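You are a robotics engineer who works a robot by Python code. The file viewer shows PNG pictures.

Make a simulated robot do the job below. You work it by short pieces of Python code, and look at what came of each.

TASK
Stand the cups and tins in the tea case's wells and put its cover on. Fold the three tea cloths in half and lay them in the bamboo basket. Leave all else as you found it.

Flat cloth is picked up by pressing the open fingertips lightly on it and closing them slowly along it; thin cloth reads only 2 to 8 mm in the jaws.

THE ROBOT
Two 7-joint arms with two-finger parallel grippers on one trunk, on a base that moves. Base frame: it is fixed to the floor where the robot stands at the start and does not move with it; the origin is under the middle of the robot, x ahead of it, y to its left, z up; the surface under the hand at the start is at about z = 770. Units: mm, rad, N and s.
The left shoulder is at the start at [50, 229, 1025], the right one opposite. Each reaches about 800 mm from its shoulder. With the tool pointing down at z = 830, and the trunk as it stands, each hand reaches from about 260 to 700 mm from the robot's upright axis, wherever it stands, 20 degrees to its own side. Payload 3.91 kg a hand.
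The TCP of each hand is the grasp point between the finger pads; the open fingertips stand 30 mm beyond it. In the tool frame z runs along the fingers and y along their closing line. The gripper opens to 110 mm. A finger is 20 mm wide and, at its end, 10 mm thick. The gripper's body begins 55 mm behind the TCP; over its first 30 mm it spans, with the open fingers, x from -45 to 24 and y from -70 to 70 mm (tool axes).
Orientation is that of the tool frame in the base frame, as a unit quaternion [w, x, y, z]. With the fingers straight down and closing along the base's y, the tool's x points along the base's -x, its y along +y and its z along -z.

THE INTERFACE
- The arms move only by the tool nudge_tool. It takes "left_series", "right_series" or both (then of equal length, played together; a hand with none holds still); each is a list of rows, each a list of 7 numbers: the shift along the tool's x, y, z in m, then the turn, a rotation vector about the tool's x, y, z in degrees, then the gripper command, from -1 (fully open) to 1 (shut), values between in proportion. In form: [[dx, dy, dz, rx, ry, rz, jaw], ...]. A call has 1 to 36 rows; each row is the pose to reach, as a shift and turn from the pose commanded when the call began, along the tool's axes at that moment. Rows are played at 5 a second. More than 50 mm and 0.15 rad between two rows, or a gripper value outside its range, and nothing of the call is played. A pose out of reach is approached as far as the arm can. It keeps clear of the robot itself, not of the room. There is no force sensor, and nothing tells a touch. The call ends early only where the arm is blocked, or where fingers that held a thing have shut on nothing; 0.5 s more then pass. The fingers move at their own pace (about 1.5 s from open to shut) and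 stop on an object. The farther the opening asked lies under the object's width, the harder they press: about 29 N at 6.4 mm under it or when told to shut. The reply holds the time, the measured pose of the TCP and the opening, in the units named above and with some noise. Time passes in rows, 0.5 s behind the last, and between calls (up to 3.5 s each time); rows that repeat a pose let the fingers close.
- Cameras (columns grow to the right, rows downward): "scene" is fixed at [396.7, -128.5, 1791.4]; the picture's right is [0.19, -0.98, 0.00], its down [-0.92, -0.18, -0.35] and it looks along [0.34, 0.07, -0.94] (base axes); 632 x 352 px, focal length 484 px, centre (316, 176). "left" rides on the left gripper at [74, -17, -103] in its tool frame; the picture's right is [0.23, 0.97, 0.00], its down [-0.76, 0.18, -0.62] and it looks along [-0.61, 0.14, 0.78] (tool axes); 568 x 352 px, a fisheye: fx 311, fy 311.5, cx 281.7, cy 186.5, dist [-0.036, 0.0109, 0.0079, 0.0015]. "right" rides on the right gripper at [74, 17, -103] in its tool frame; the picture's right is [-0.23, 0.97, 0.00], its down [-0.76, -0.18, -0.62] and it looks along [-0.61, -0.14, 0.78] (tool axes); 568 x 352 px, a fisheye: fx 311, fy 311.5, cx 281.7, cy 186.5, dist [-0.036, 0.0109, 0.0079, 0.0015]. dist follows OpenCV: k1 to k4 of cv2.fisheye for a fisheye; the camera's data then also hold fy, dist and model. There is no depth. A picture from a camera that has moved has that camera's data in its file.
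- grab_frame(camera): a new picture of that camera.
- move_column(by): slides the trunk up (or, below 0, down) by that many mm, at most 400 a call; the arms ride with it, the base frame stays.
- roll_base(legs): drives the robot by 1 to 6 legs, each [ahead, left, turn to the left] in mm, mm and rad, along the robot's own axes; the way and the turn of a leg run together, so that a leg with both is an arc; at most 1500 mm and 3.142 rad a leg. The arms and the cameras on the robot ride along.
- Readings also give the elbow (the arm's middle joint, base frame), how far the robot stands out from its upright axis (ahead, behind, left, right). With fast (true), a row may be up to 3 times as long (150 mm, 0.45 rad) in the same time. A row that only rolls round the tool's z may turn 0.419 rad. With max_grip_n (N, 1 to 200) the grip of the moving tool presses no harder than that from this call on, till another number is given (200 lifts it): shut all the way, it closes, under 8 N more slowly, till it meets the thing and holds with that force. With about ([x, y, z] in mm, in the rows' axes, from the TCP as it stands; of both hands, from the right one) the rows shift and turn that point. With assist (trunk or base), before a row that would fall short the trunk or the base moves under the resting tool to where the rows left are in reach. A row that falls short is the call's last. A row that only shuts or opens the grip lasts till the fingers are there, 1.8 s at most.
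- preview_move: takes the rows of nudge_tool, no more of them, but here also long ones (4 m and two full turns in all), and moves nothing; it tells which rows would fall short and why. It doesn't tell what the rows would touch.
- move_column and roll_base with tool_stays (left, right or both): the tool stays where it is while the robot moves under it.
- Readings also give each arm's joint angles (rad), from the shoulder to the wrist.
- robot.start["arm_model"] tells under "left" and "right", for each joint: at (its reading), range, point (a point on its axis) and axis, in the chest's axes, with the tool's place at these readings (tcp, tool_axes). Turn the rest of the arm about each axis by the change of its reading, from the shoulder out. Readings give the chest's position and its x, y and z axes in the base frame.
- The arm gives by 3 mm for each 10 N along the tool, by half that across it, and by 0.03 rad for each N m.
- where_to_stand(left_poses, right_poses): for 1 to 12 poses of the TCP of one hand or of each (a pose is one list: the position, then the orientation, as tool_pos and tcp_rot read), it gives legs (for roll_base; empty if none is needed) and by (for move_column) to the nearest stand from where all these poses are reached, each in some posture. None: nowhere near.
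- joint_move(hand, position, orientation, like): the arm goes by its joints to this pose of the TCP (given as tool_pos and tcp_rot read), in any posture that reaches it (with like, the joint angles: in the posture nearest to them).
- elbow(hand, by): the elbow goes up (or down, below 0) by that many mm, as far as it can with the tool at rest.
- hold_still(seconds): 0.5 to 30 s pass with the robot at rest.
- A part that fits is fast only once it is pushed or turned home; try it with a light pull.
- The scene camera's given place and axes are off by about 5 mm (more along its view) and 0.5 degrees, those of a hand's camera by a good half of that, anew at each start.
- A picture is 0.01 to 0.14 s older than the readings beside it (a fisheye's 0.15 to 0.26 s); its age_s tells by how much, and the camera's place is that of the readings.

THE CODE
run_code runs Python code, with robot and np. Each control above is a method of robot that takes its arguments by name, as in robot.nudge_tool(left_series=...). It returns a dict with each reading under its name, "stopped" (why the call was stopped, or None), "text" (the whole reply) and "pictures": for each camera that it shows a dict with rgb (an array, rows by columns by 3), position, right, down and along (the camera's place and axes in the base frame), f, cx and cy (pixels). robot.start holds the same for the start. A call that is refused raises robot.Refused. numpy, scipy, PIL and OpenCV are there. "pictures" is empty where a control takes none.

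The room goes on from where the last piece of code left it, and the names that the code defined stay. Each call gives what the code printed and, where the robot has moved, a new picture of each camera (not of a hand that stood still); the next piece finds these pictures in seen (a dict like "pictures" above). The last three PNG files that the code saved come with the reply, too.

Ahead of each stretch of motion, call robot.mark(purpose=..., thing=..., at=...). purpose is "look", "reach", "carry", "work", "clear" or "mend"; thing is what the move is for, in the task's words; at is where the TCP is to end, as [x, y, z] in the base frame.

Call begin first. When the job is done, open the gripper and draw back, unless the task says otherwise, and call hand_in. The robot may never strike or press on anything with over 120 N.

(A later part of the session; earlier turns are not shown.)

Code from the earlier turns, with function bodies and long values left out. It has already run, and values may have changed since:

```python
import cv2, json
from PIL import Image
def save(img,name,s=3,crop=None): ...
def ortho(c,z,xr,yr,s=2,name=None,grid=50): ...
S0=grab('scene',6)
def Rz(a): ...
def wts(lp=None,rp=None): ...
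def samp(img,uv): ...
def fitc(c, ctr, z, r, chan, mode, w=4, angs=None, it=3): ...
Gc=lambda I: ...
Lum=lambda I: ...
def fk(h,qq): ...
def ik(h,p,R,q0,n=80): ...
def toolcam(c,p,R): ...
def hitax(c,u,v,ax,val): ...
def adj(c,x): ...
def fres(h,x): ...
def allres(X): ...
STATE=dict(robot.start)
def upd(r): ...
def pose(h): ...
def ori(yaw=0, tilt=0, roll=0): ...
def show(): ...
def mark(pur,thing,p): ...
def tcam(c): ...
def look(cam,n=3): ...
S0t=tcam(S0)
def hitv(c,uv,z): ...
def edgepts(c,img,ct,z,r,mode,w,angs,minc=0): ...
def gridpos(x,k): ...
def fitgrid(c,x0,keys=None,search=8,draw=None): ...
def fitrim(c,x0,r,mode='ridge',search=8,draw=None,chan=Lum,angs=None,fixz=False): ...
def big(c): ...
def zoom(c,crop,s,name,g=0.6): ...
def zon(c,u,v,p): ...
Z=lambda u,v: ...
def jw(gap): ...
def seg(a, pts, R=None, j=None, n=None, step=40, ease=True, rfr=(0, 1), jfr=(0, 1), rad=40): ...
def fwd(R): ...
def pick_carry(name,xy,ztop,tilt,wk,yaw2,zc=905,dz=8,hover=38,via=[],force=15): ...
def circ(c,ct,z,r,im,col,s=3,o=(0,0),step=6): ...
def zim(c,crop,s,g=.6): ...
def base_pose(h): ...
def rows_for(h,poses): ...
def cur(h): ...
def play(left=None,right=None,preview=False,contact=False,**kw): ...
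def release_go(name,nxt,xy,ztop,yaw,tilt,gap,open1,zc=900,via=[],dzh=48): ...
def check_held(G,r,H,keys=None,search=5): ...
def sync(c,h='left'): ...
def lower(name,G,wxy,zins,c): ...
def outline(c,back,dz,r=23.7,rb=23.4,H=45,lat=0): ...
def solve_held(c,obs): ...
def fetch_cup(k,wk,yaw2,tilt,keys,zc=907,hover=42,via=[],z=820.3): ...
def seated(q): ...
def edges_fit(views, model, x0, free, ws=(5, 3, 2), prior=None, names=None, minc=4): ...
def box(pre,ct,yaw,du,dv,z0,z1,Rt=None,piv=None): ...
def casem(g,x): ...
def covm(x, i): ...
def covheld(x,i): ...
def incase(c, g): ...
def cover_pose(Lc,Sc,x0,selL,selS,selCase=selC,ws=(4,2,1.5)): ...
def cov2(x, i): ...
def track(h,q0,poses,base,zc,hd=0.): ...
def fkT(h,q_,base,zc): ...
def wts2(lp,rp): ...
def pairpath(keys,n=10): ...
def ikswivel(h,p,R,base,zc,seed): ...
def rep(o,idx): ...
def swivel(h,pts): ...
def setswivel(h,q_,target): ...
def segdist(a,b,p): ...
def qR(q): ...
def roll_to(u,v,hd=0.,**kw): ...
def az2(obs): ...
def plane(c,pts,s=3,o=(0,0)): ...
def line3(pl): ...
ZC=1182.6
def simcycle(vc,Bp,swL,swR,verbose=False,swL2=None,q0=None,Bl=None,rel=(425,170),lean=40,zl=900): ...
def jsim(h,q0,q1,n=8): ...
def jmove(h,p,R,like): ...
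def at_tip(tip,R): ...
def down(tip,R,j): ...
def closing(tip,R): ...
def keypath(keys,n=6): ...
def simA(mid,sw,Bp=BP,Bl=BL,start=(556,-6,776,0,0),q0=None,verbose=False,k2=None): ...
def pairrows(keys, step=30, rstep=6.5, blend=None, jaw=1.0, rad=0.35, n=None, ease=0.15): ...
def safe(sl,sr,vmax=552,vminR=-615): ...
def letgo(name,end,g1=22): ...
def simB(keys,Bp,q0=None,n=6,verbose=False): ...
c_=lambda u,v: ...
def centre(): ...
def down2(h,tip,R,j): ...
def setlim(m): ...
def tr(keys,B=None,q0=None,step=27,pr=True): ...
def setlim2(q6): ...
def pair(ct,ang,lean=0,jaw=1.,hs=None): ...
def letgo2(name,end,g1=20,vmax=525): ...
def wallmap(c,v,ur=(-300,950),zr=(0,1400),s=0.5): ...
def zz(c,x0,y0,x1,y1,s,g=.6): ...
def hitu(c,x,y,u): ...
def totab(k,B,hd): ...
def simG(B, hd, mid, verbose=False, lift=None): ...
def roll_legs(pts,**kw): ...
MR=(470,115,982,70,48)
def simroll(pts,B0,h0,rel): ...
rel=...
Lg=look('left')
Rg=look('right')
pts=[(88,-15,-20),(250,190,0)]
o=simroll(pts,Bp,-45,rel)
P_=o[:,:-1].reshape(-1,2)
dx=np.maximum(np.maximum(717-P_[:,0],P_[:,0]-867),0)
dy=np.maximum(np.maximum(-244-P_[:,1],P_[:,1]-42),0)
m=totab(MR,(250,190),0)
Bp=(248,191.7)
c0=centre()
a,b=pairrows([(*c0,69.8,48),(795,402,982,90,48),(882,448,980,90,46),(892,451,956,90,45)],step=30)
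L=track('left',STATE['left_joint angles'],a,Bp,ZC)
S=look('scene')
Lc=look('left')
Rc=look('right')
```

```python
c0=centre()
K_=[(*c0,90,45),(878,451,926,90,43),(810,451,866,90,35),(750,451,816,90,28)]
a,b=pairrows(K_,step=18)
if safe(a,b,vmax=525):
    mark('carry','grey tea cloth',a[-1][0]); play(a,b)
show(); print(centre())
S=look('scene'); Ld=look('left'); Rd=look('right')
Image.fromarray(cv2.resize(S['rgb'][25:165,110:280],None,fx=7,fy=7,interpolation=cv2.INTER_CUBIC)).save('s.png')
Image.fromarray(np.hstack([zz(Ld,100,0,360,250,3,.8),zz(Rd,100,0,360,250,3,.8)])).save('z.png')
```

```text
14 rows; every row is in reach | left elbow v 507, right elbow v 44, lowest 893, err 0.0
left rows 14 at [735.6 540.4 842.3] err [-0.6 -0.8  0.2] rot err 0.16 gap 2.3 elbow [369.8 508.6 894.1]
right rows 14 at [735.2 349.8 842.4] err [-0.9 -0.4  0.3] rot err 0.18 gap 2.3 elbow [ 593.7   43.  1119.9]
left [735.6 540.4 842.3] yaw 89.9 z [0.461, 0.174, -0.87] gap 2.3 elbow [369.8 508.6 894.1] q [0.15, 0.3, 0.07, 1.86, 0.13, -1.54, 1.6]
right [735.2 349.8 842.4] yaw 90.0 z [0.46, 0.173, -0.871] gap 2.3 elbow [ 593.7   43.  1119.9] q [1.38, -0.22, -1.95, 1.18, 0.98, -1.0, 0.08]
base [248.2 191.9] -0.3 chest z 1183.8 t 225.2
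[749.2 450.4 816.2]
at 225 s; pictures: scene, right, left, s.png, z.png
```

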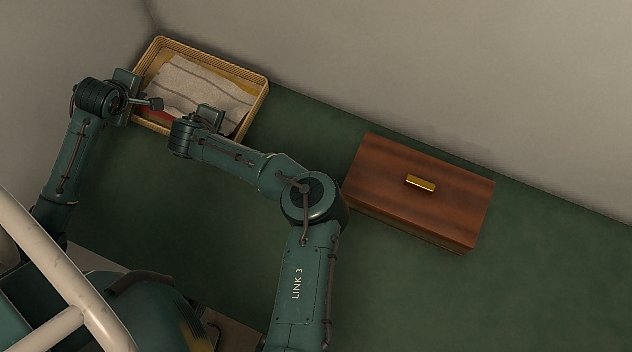

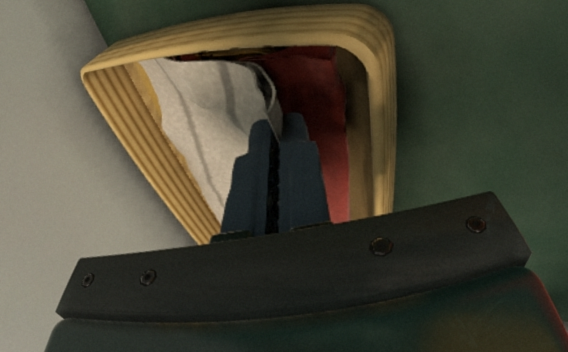

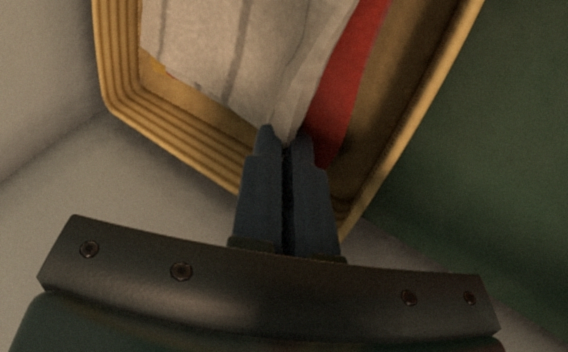

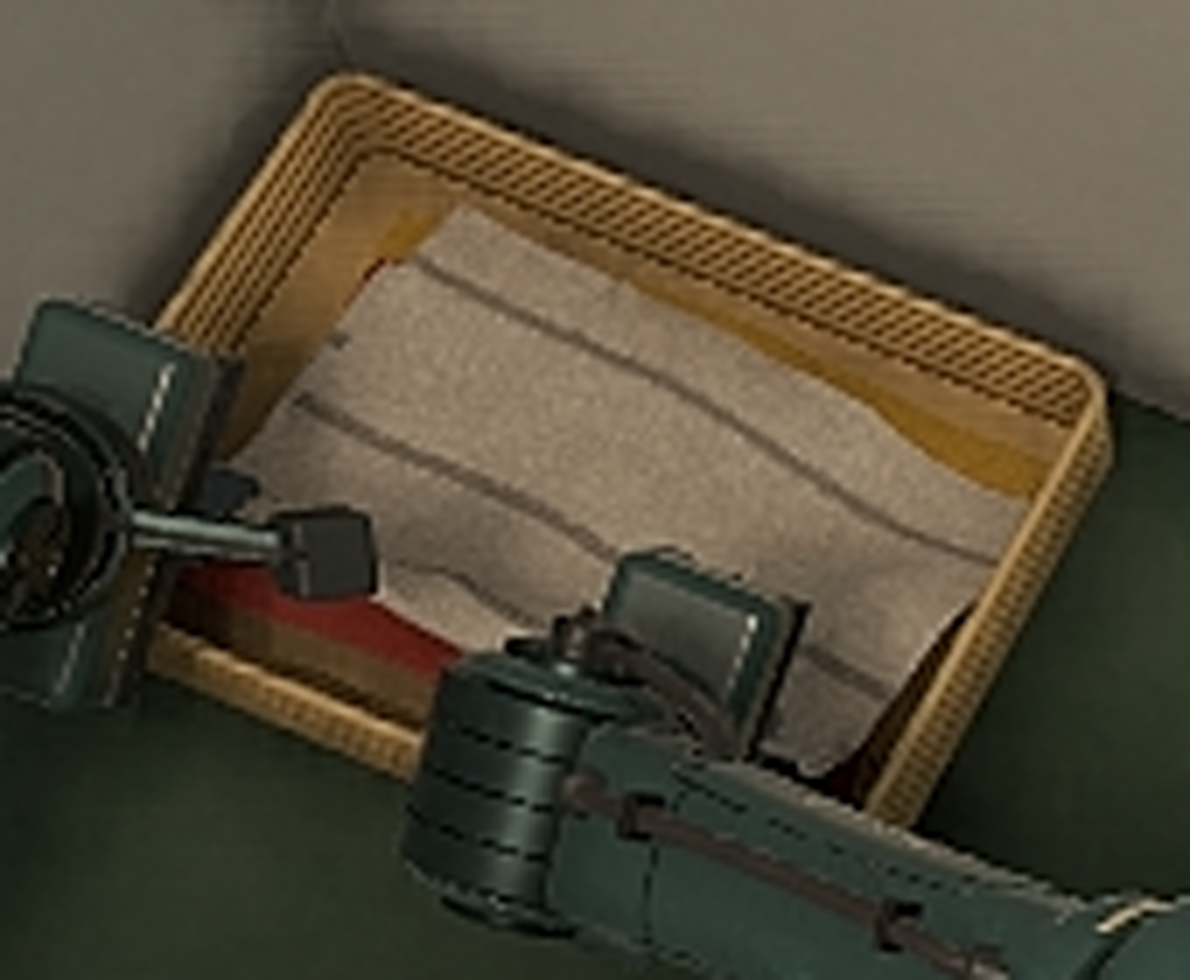

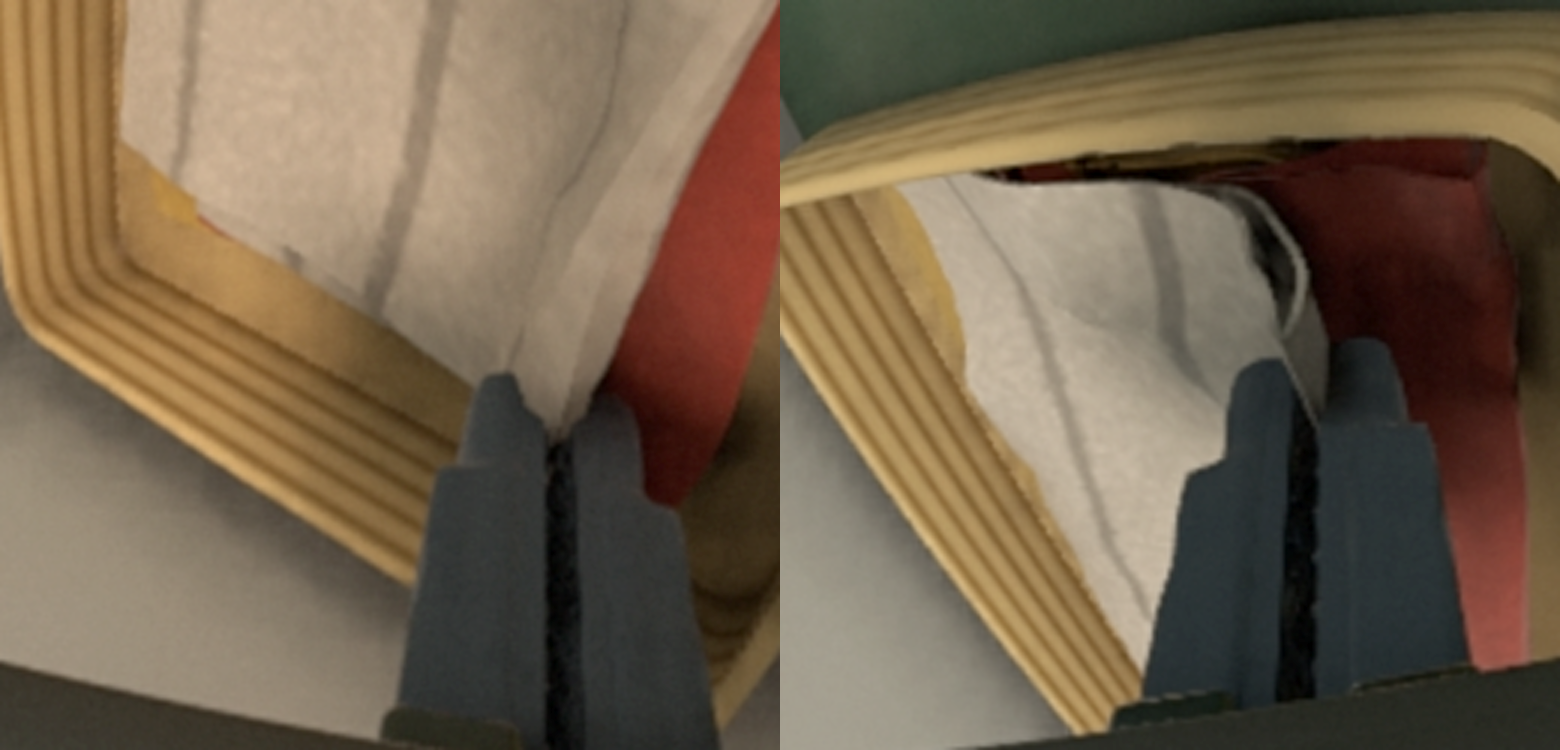

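```python
seq=[pair((744,451,819),90,27),pair((737,451,823),90,25)]
a=[p['left'] for p in seq]; b=[p['right'] for p in seq]
if safe(a,b,vmax=525):
    mark('work','grey tea cloth',a[-1][0]); play(a,b)
show(); print(centre())
S=look('scene'); Ld=look('left'); Rd=look('right')
Image.fromarray(cv2.resize(S['rgb'][25:165,110:280],None,fx=7,fy=7,interpolation=cv2.INTER_CUBIC)).save('s.png')
Image.fromarray(np.hstack([zz(Ld,100,0,360,250,3,.8),zz(Rd,100,0,360,250,3,.8)])).save('z.png')
```

```text
2 rows; every row is in reach | left elbow v 513, right elbow v 41, lowest 895, err 0.0
left rows 2 at [724.7 541.3 850.5] err [0.2 0.  0.7] rot err 0.19 gap 2.3 elbow [371.8 512.2 896.2]
right rows 2 at [724.5 350.7 850.2] err [0.  0.4 0.4] rot err 0.15 gap 2.3 elbow [ 595.4   40.4 1124. ]
left [724.7 541.3 850.5] yaw 89.9 z [0.417, 0.171, -0.893] gap 2.3 elbow [371.8 512.2 896.2] q [0.16, 0.31, 0.08, 1.89, 0.14, -1.63, 1.59]
right [724.5 350.7 850.2] yaw 90.2 z [0.416, 0.174, -0.892] gap 2.3 elbow [ 595.4   40.4 1124. ] q [1.4, -0.21, -1.92, 1.22, 1.03, -1.03, 0.06]
base [248.2 191.9] -0.3 chest z 1183.8 t 226.1
[737.1 451.2 823.6]
at 226 s; pictures: scene, right, left, s.png, z.png
```

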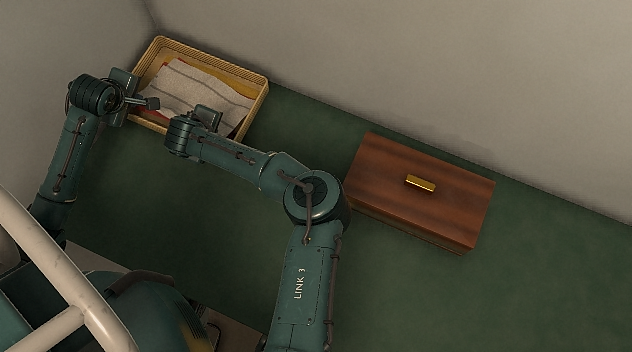

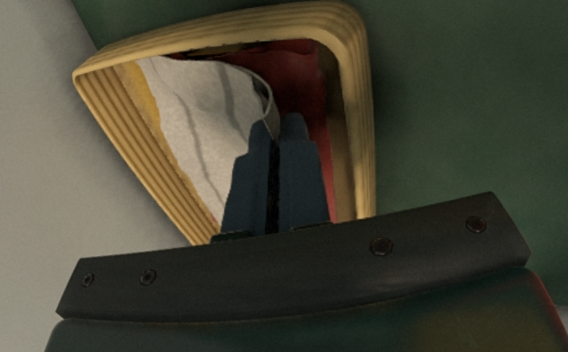

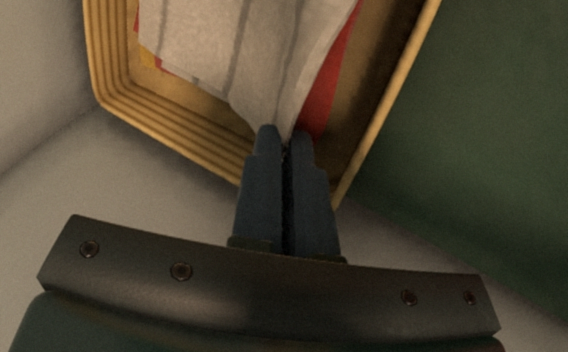

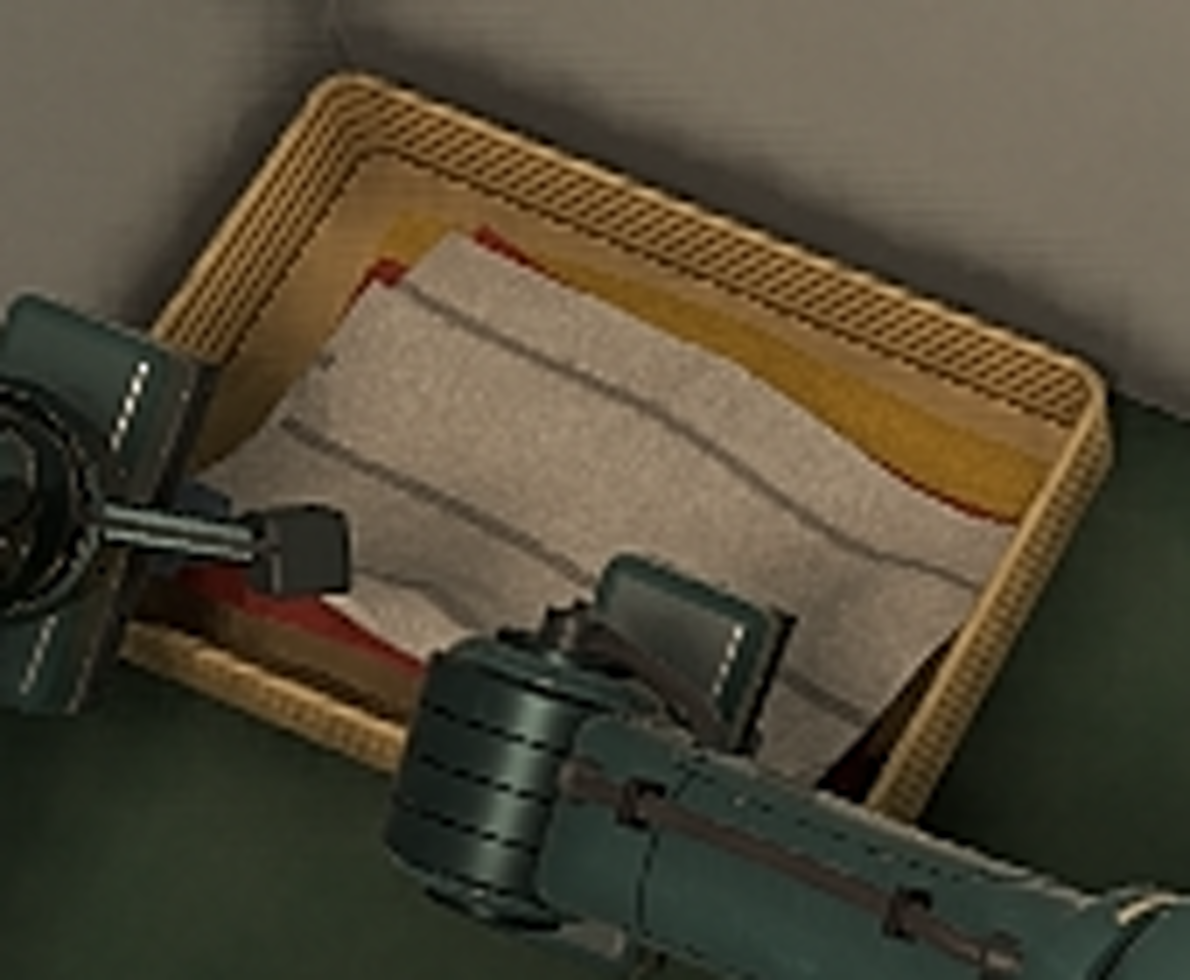

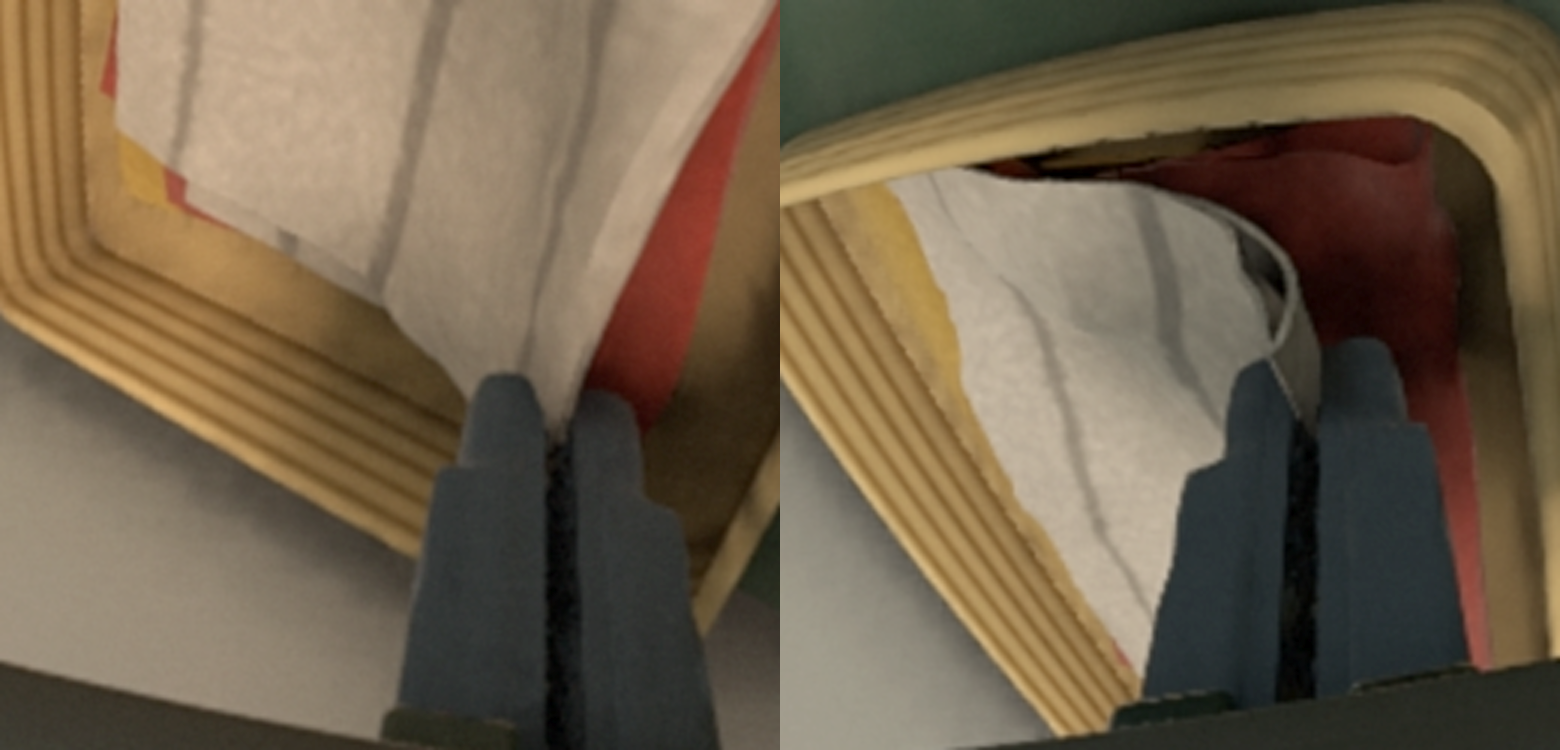

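```python
letgo2('grey tea cloth',(737,451,823,90,25),g1=18); show()
S=look('scene'); Le=look('left'); Re=look('right')
Image.fromarray(cv2.resize(S['rgb'][25:165,110:280],None,fx=7,fy=7,interpolation=cv2.INTER_CUBIC)).save('s.png')
Image.fromarray(np.hstack([zz(Le,140,0,440,250,3,.8),zz(Re,140,0,440,250,3,.8)])).save('z.png')
```

```text
6 rows; every row is in reach | left elbow v 516, right elbow v 8, lowest 896, err 0.0
left rows 6 at [705.8 518.7 928.2] err [-0.4 -0.6 -0.4] rot err 0.41 gap 55.9 elbow [383.4 507.7 896.7]
right rows 6 at [706.7 327.4 928.5] err [ 0.5 -0.9 -0.1] rot err 0.24 gap 56.2 elbow [ 608.4    6.4 1179. ]
left [705.8 518.7 928.2] yaw 90.5 z [0.492, 0.174, -0.853] gap 55.9 elbow [383.4 507.7 896.7] q [0.2, 0.3, 0.08, 2.14, 0.13, -1.83, 1.63]
right [706.7 327.4 928.5] yaw 90.1 z [0.491, 0.177, -0.853] gap 56.2 elbow [ 608.4    6.4 1179. ] q [1.58, -0.1, -1.87, 1.53, 1.02, -1.16, 0.21]
base [248.2 191.9] -0.3 chest z 1183.2 t 227.8
at 228 s; pictures: scene, right, left, s.png, z.png
```

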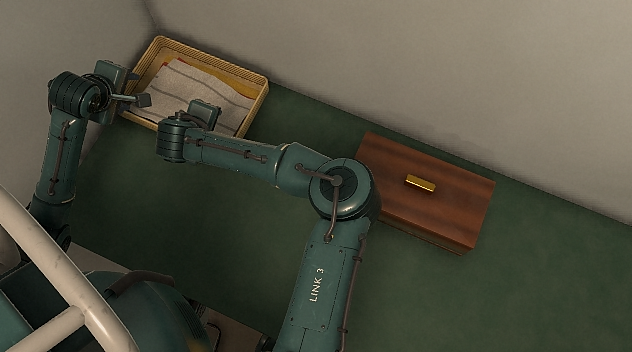

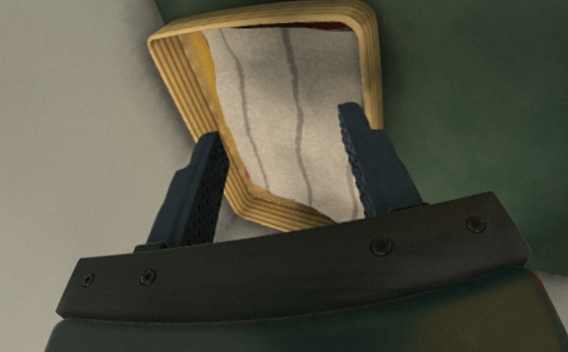

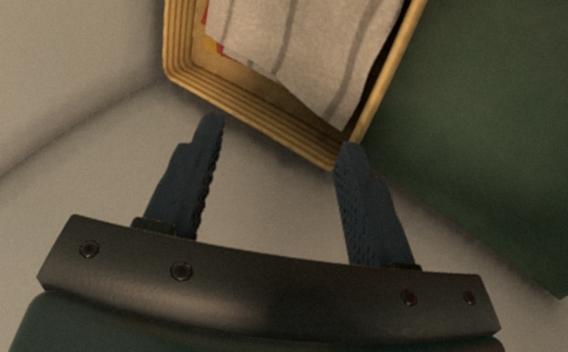

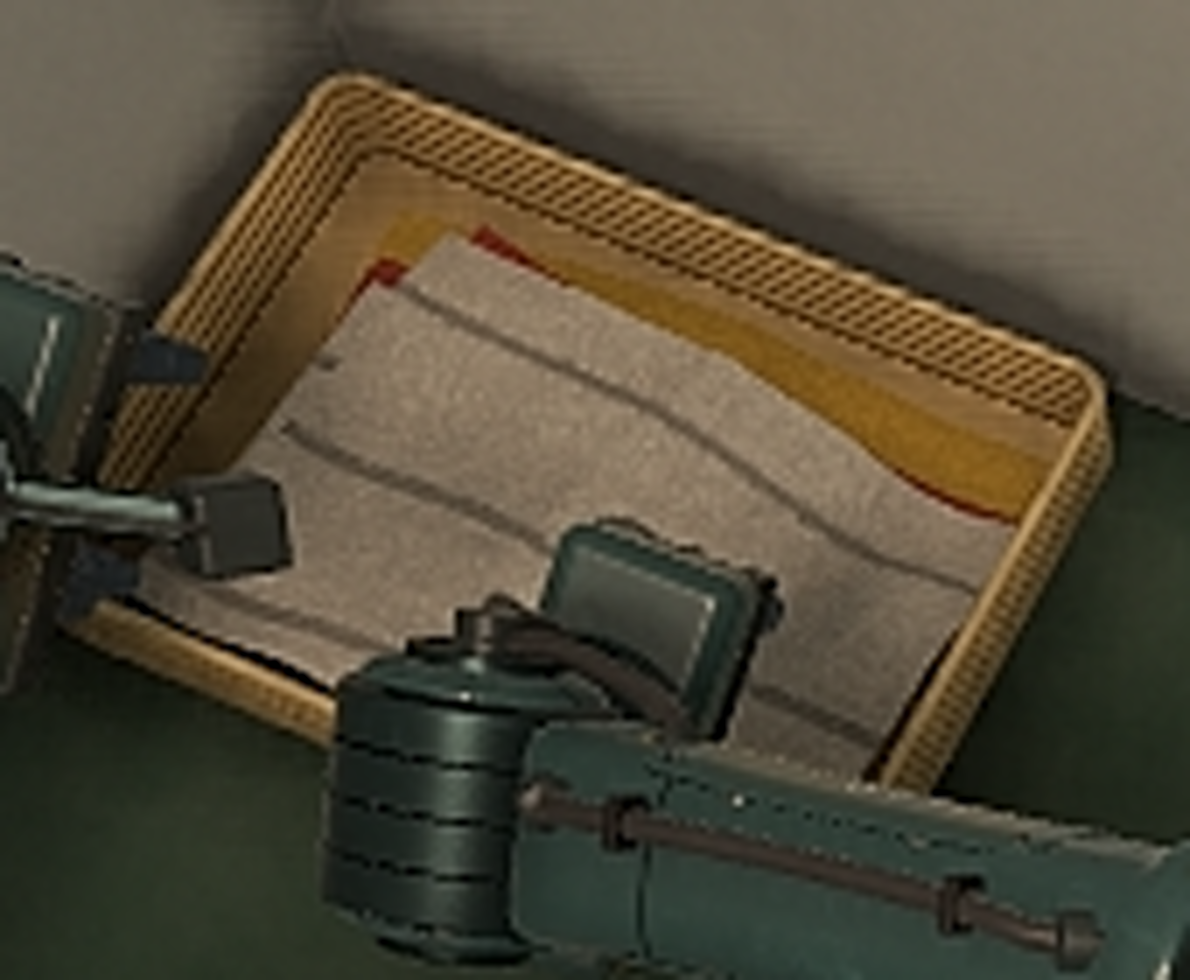

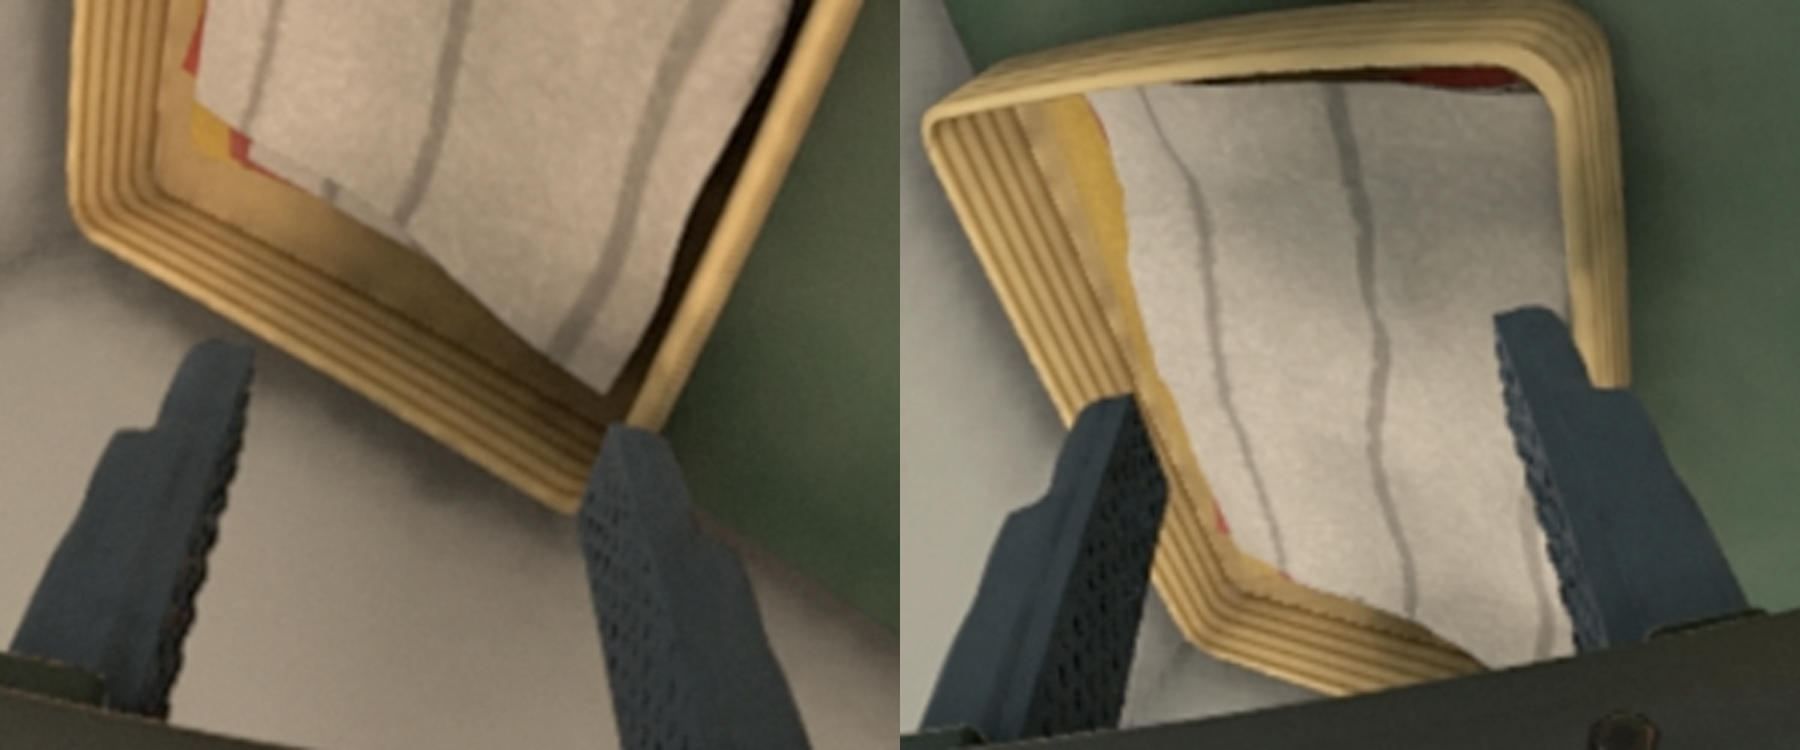

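```python
c0=centre()
a,b=pairrows([(*c0,90,30),(726,380,925,84,39),(712,270,948,70,48)],step=30,jaw=-1.)
L=track('left',STATE['left_joint angles'],a,Bp,ZC); print([round(float(x[0][5]),2) for x in L],[int(x[2][3][1]) for x in L])
if safe(a,b,vmax=520):
    mark('clear','grey tea cloth',a[-1][0]); play(a,b)
show()
S=look('scene',5); Le=look('left'); Re=look('right')
save(S['rgb'],'s.png',2)
ortho(S,792,(690,930),(290,610),3,'o.png',25)
Image.fromarray(np.hstack([zz(Le,140,0,500,250,2.5,.8),zz(Re,140,0,500,250,2.5,.8)])).save('z.png')
```

```text
[-1.81, -1.77, -1.73, -1.69, -1.66, -1.64, -1.61, -1.58, -1.57] [507, 501, 496, 490, 483, 477, 470, 464, 461]
9 rows; every row is in reach | left elbow v 507, right elbow v -60, lowest 886, err 0.0
left rows 9 at [722.6 362.4 967.1] err [ 0.4  0.1 -0.7] rot err 0.44 gap 109.8 elbow [379.1 463.6 886. ]
right rows 9 at [656.5 183.4 968.2] err [-0.5  0.5  0.4] rot err 0.23 gap 109.8 elbow [ 610.7  -56.7 1217. ]
left [722.6 362.4 967.1] yaw 69.5 z [0.745, -0.091, -0.66] gap 109.8 elbow [379.1 463.6 886. ] q [0.18, 0.17, -0.22, 2.27, 0.08, -1.57, 1.62]
right [656.5 183.4 968.2] yaw 69.9 z [0.746, -0.091, -0.659] gap 109.8 elbow [ 610.7  -56.7 1217. ] q [1.7, 0.1, -1.99, 2.11, 0.77, -1.66, 0.83]
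base [248.2 191.9] -0.3 chest z 1183.7 t 230.1
at 230 s; pictures: scene, right, left, s.png, o.png, z.png
```

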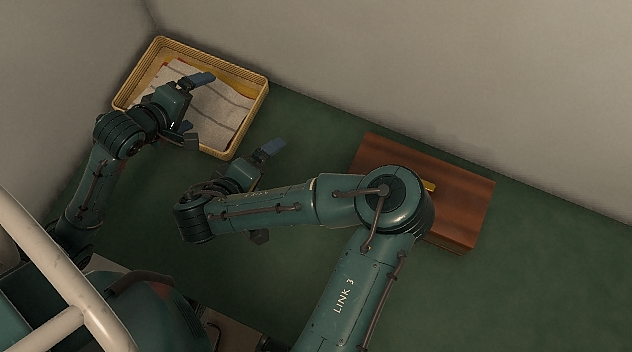

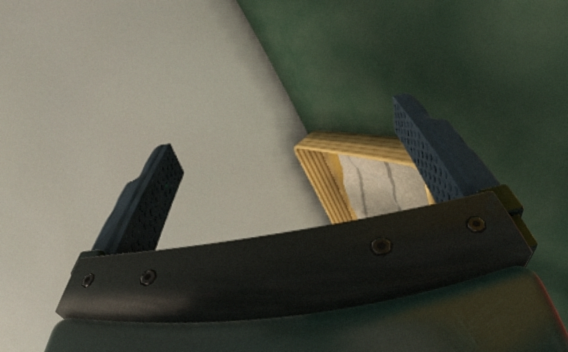

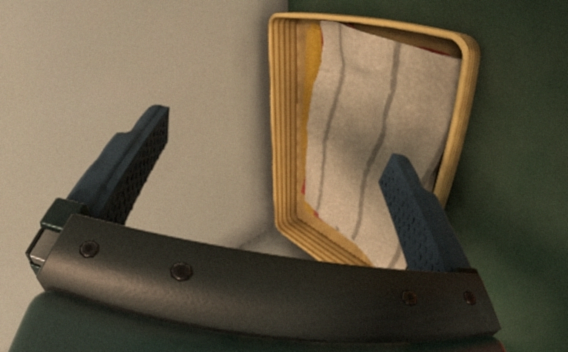

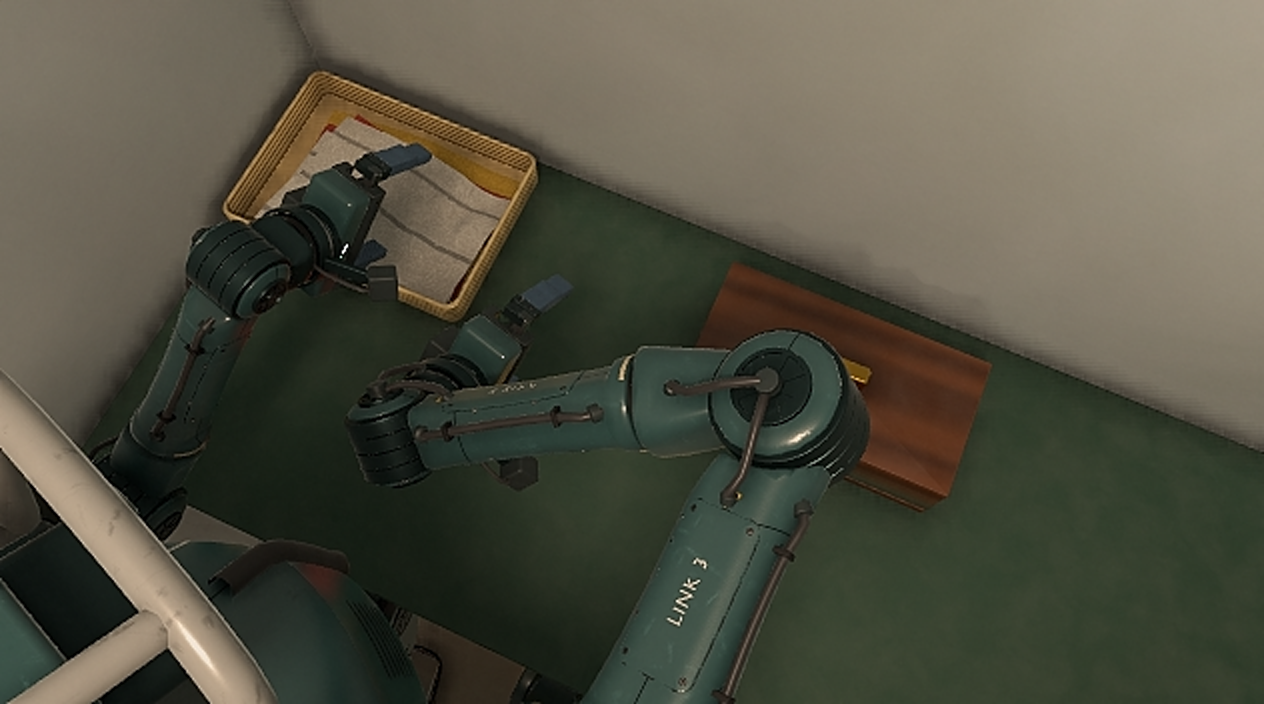

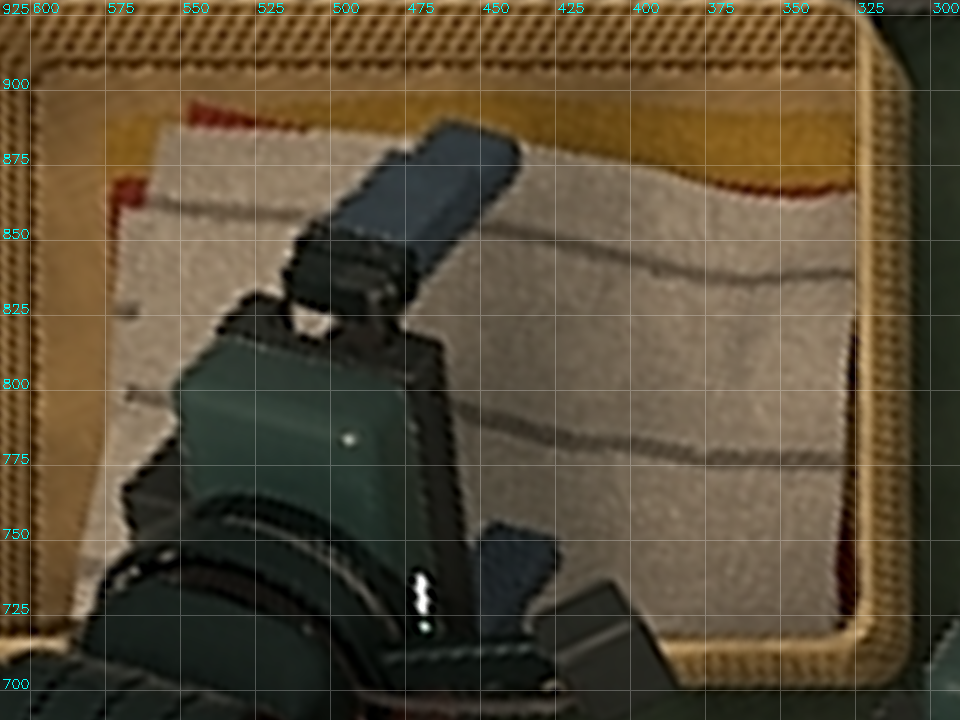

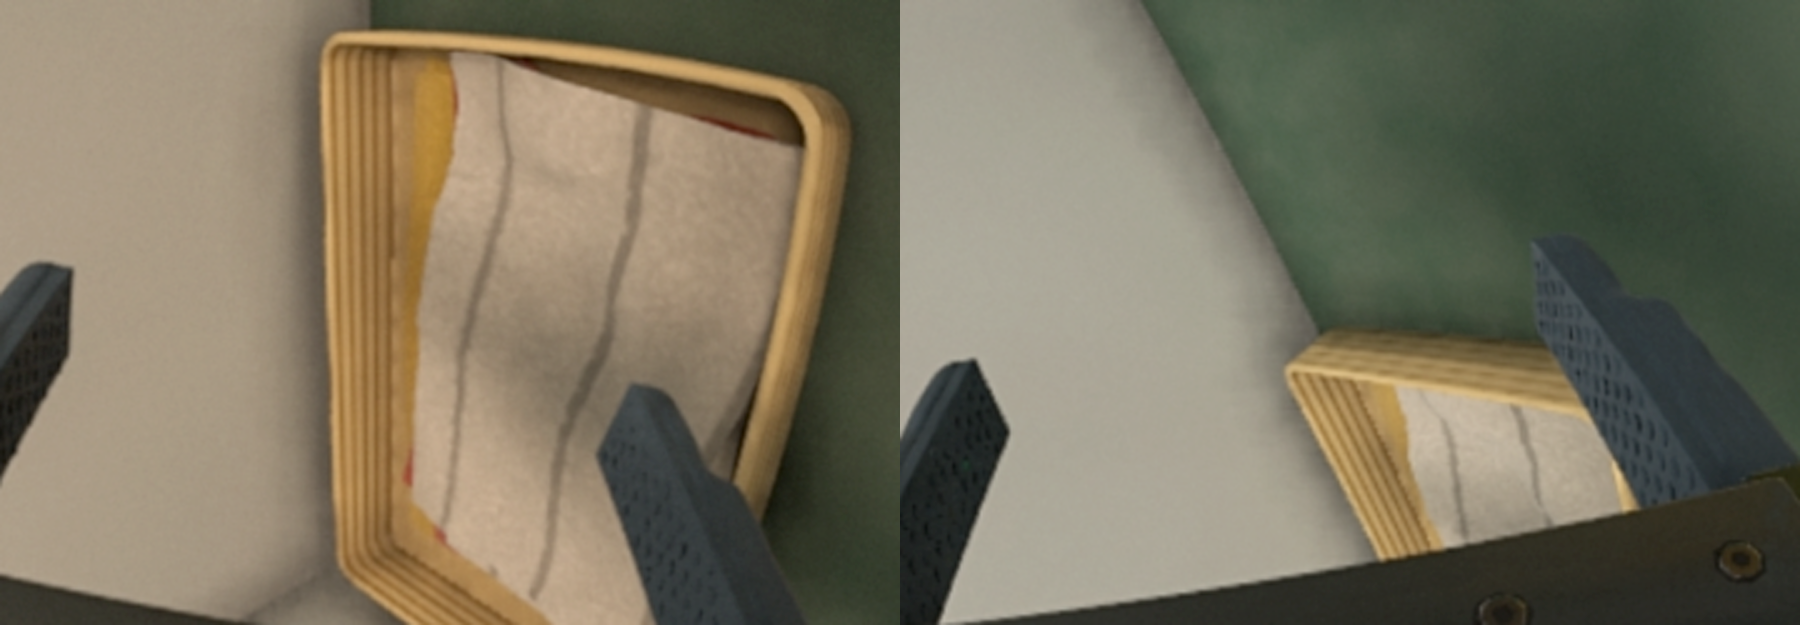

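```python
mark('clear','bamboo basket',pose('left')[0]+[-150,-20,0]); roll_legs([(98,172,-0.3)]); show()
S=look('scene',5); save(S['rgb'],'s.png',2)
ortho(S,792,(690,930),(290,610),3,'o.png',25)
print(np.round(S0t['position']) if 'S0t' in globals() else '')
Image.fromarray(np.vstack([S0['rgb'],S['rgb']])).resize((1264,1408),Image.BICUBIC).save('cmp.png')
```

```text
left [573.2 342.3 967.6] yaw 69.6 z [0.745, -0.088, -0.661] gap 109.8 elbow [230.8 443.4 886. ] q [0.18, 0.17, -0.22, 2.27, 0.07, -1.57, 1.62]
right [507.6 163.2 968.4] yaw 69.9 z [0.746, -0.091, -0.659] gap 109.8 elbow [ 461.4  -76.8 1217.1] q [1.7, 0.1, -1.99, 2.11, 0.77, -1.66, 0.82]
base [105.1 166.9] -0.2 chest z 1183.8 t 231.7
[ 415.  -36. 1791.]
at 232 s; pictures: scene, right, left, s.png, o.png, cmp.png
```

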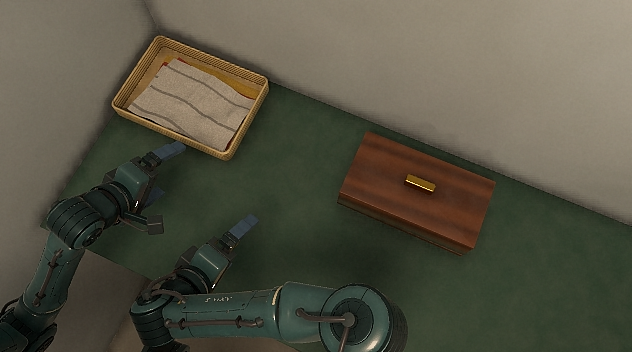

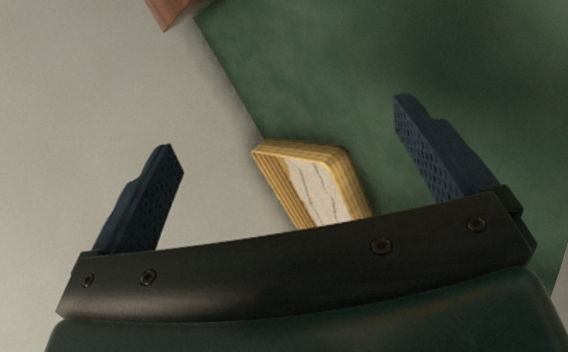

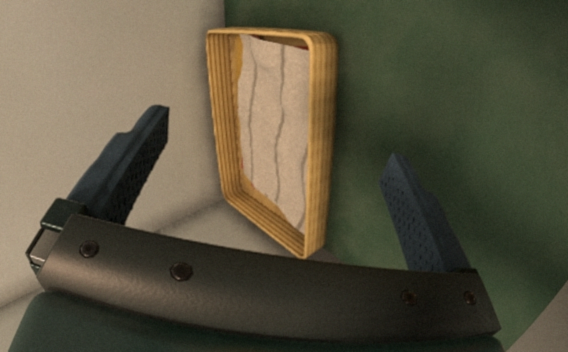

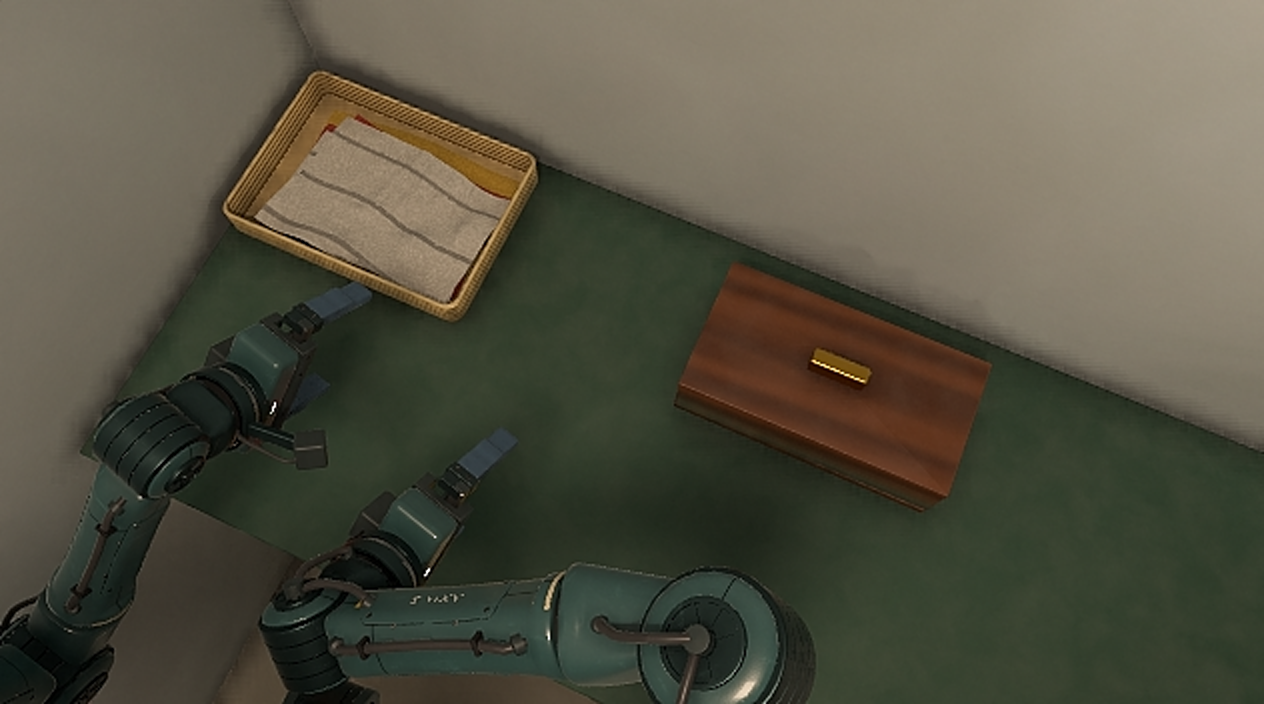

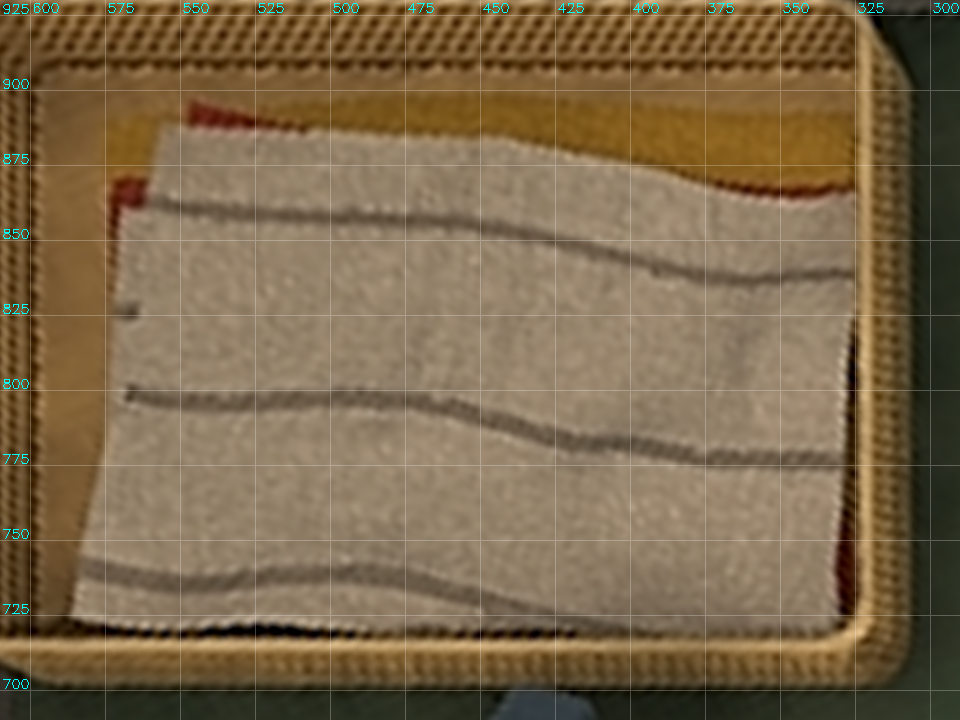

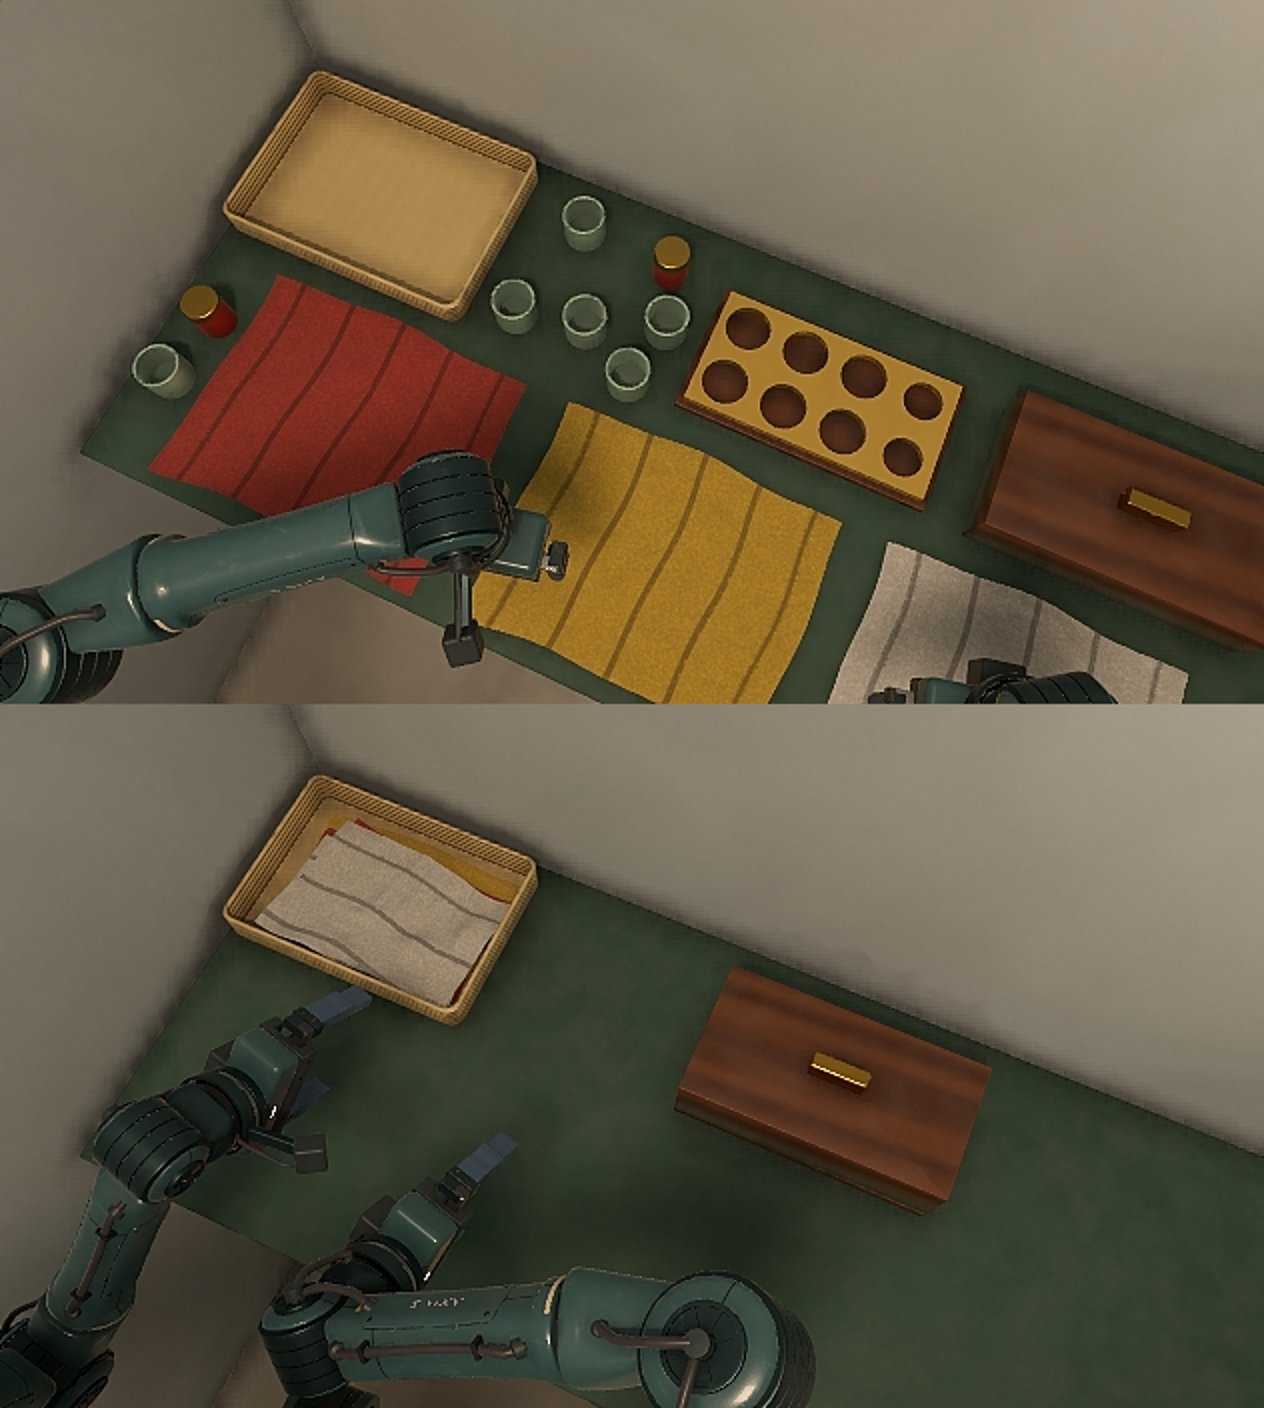

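Request:
hand_in()

```text
Handed in.
```

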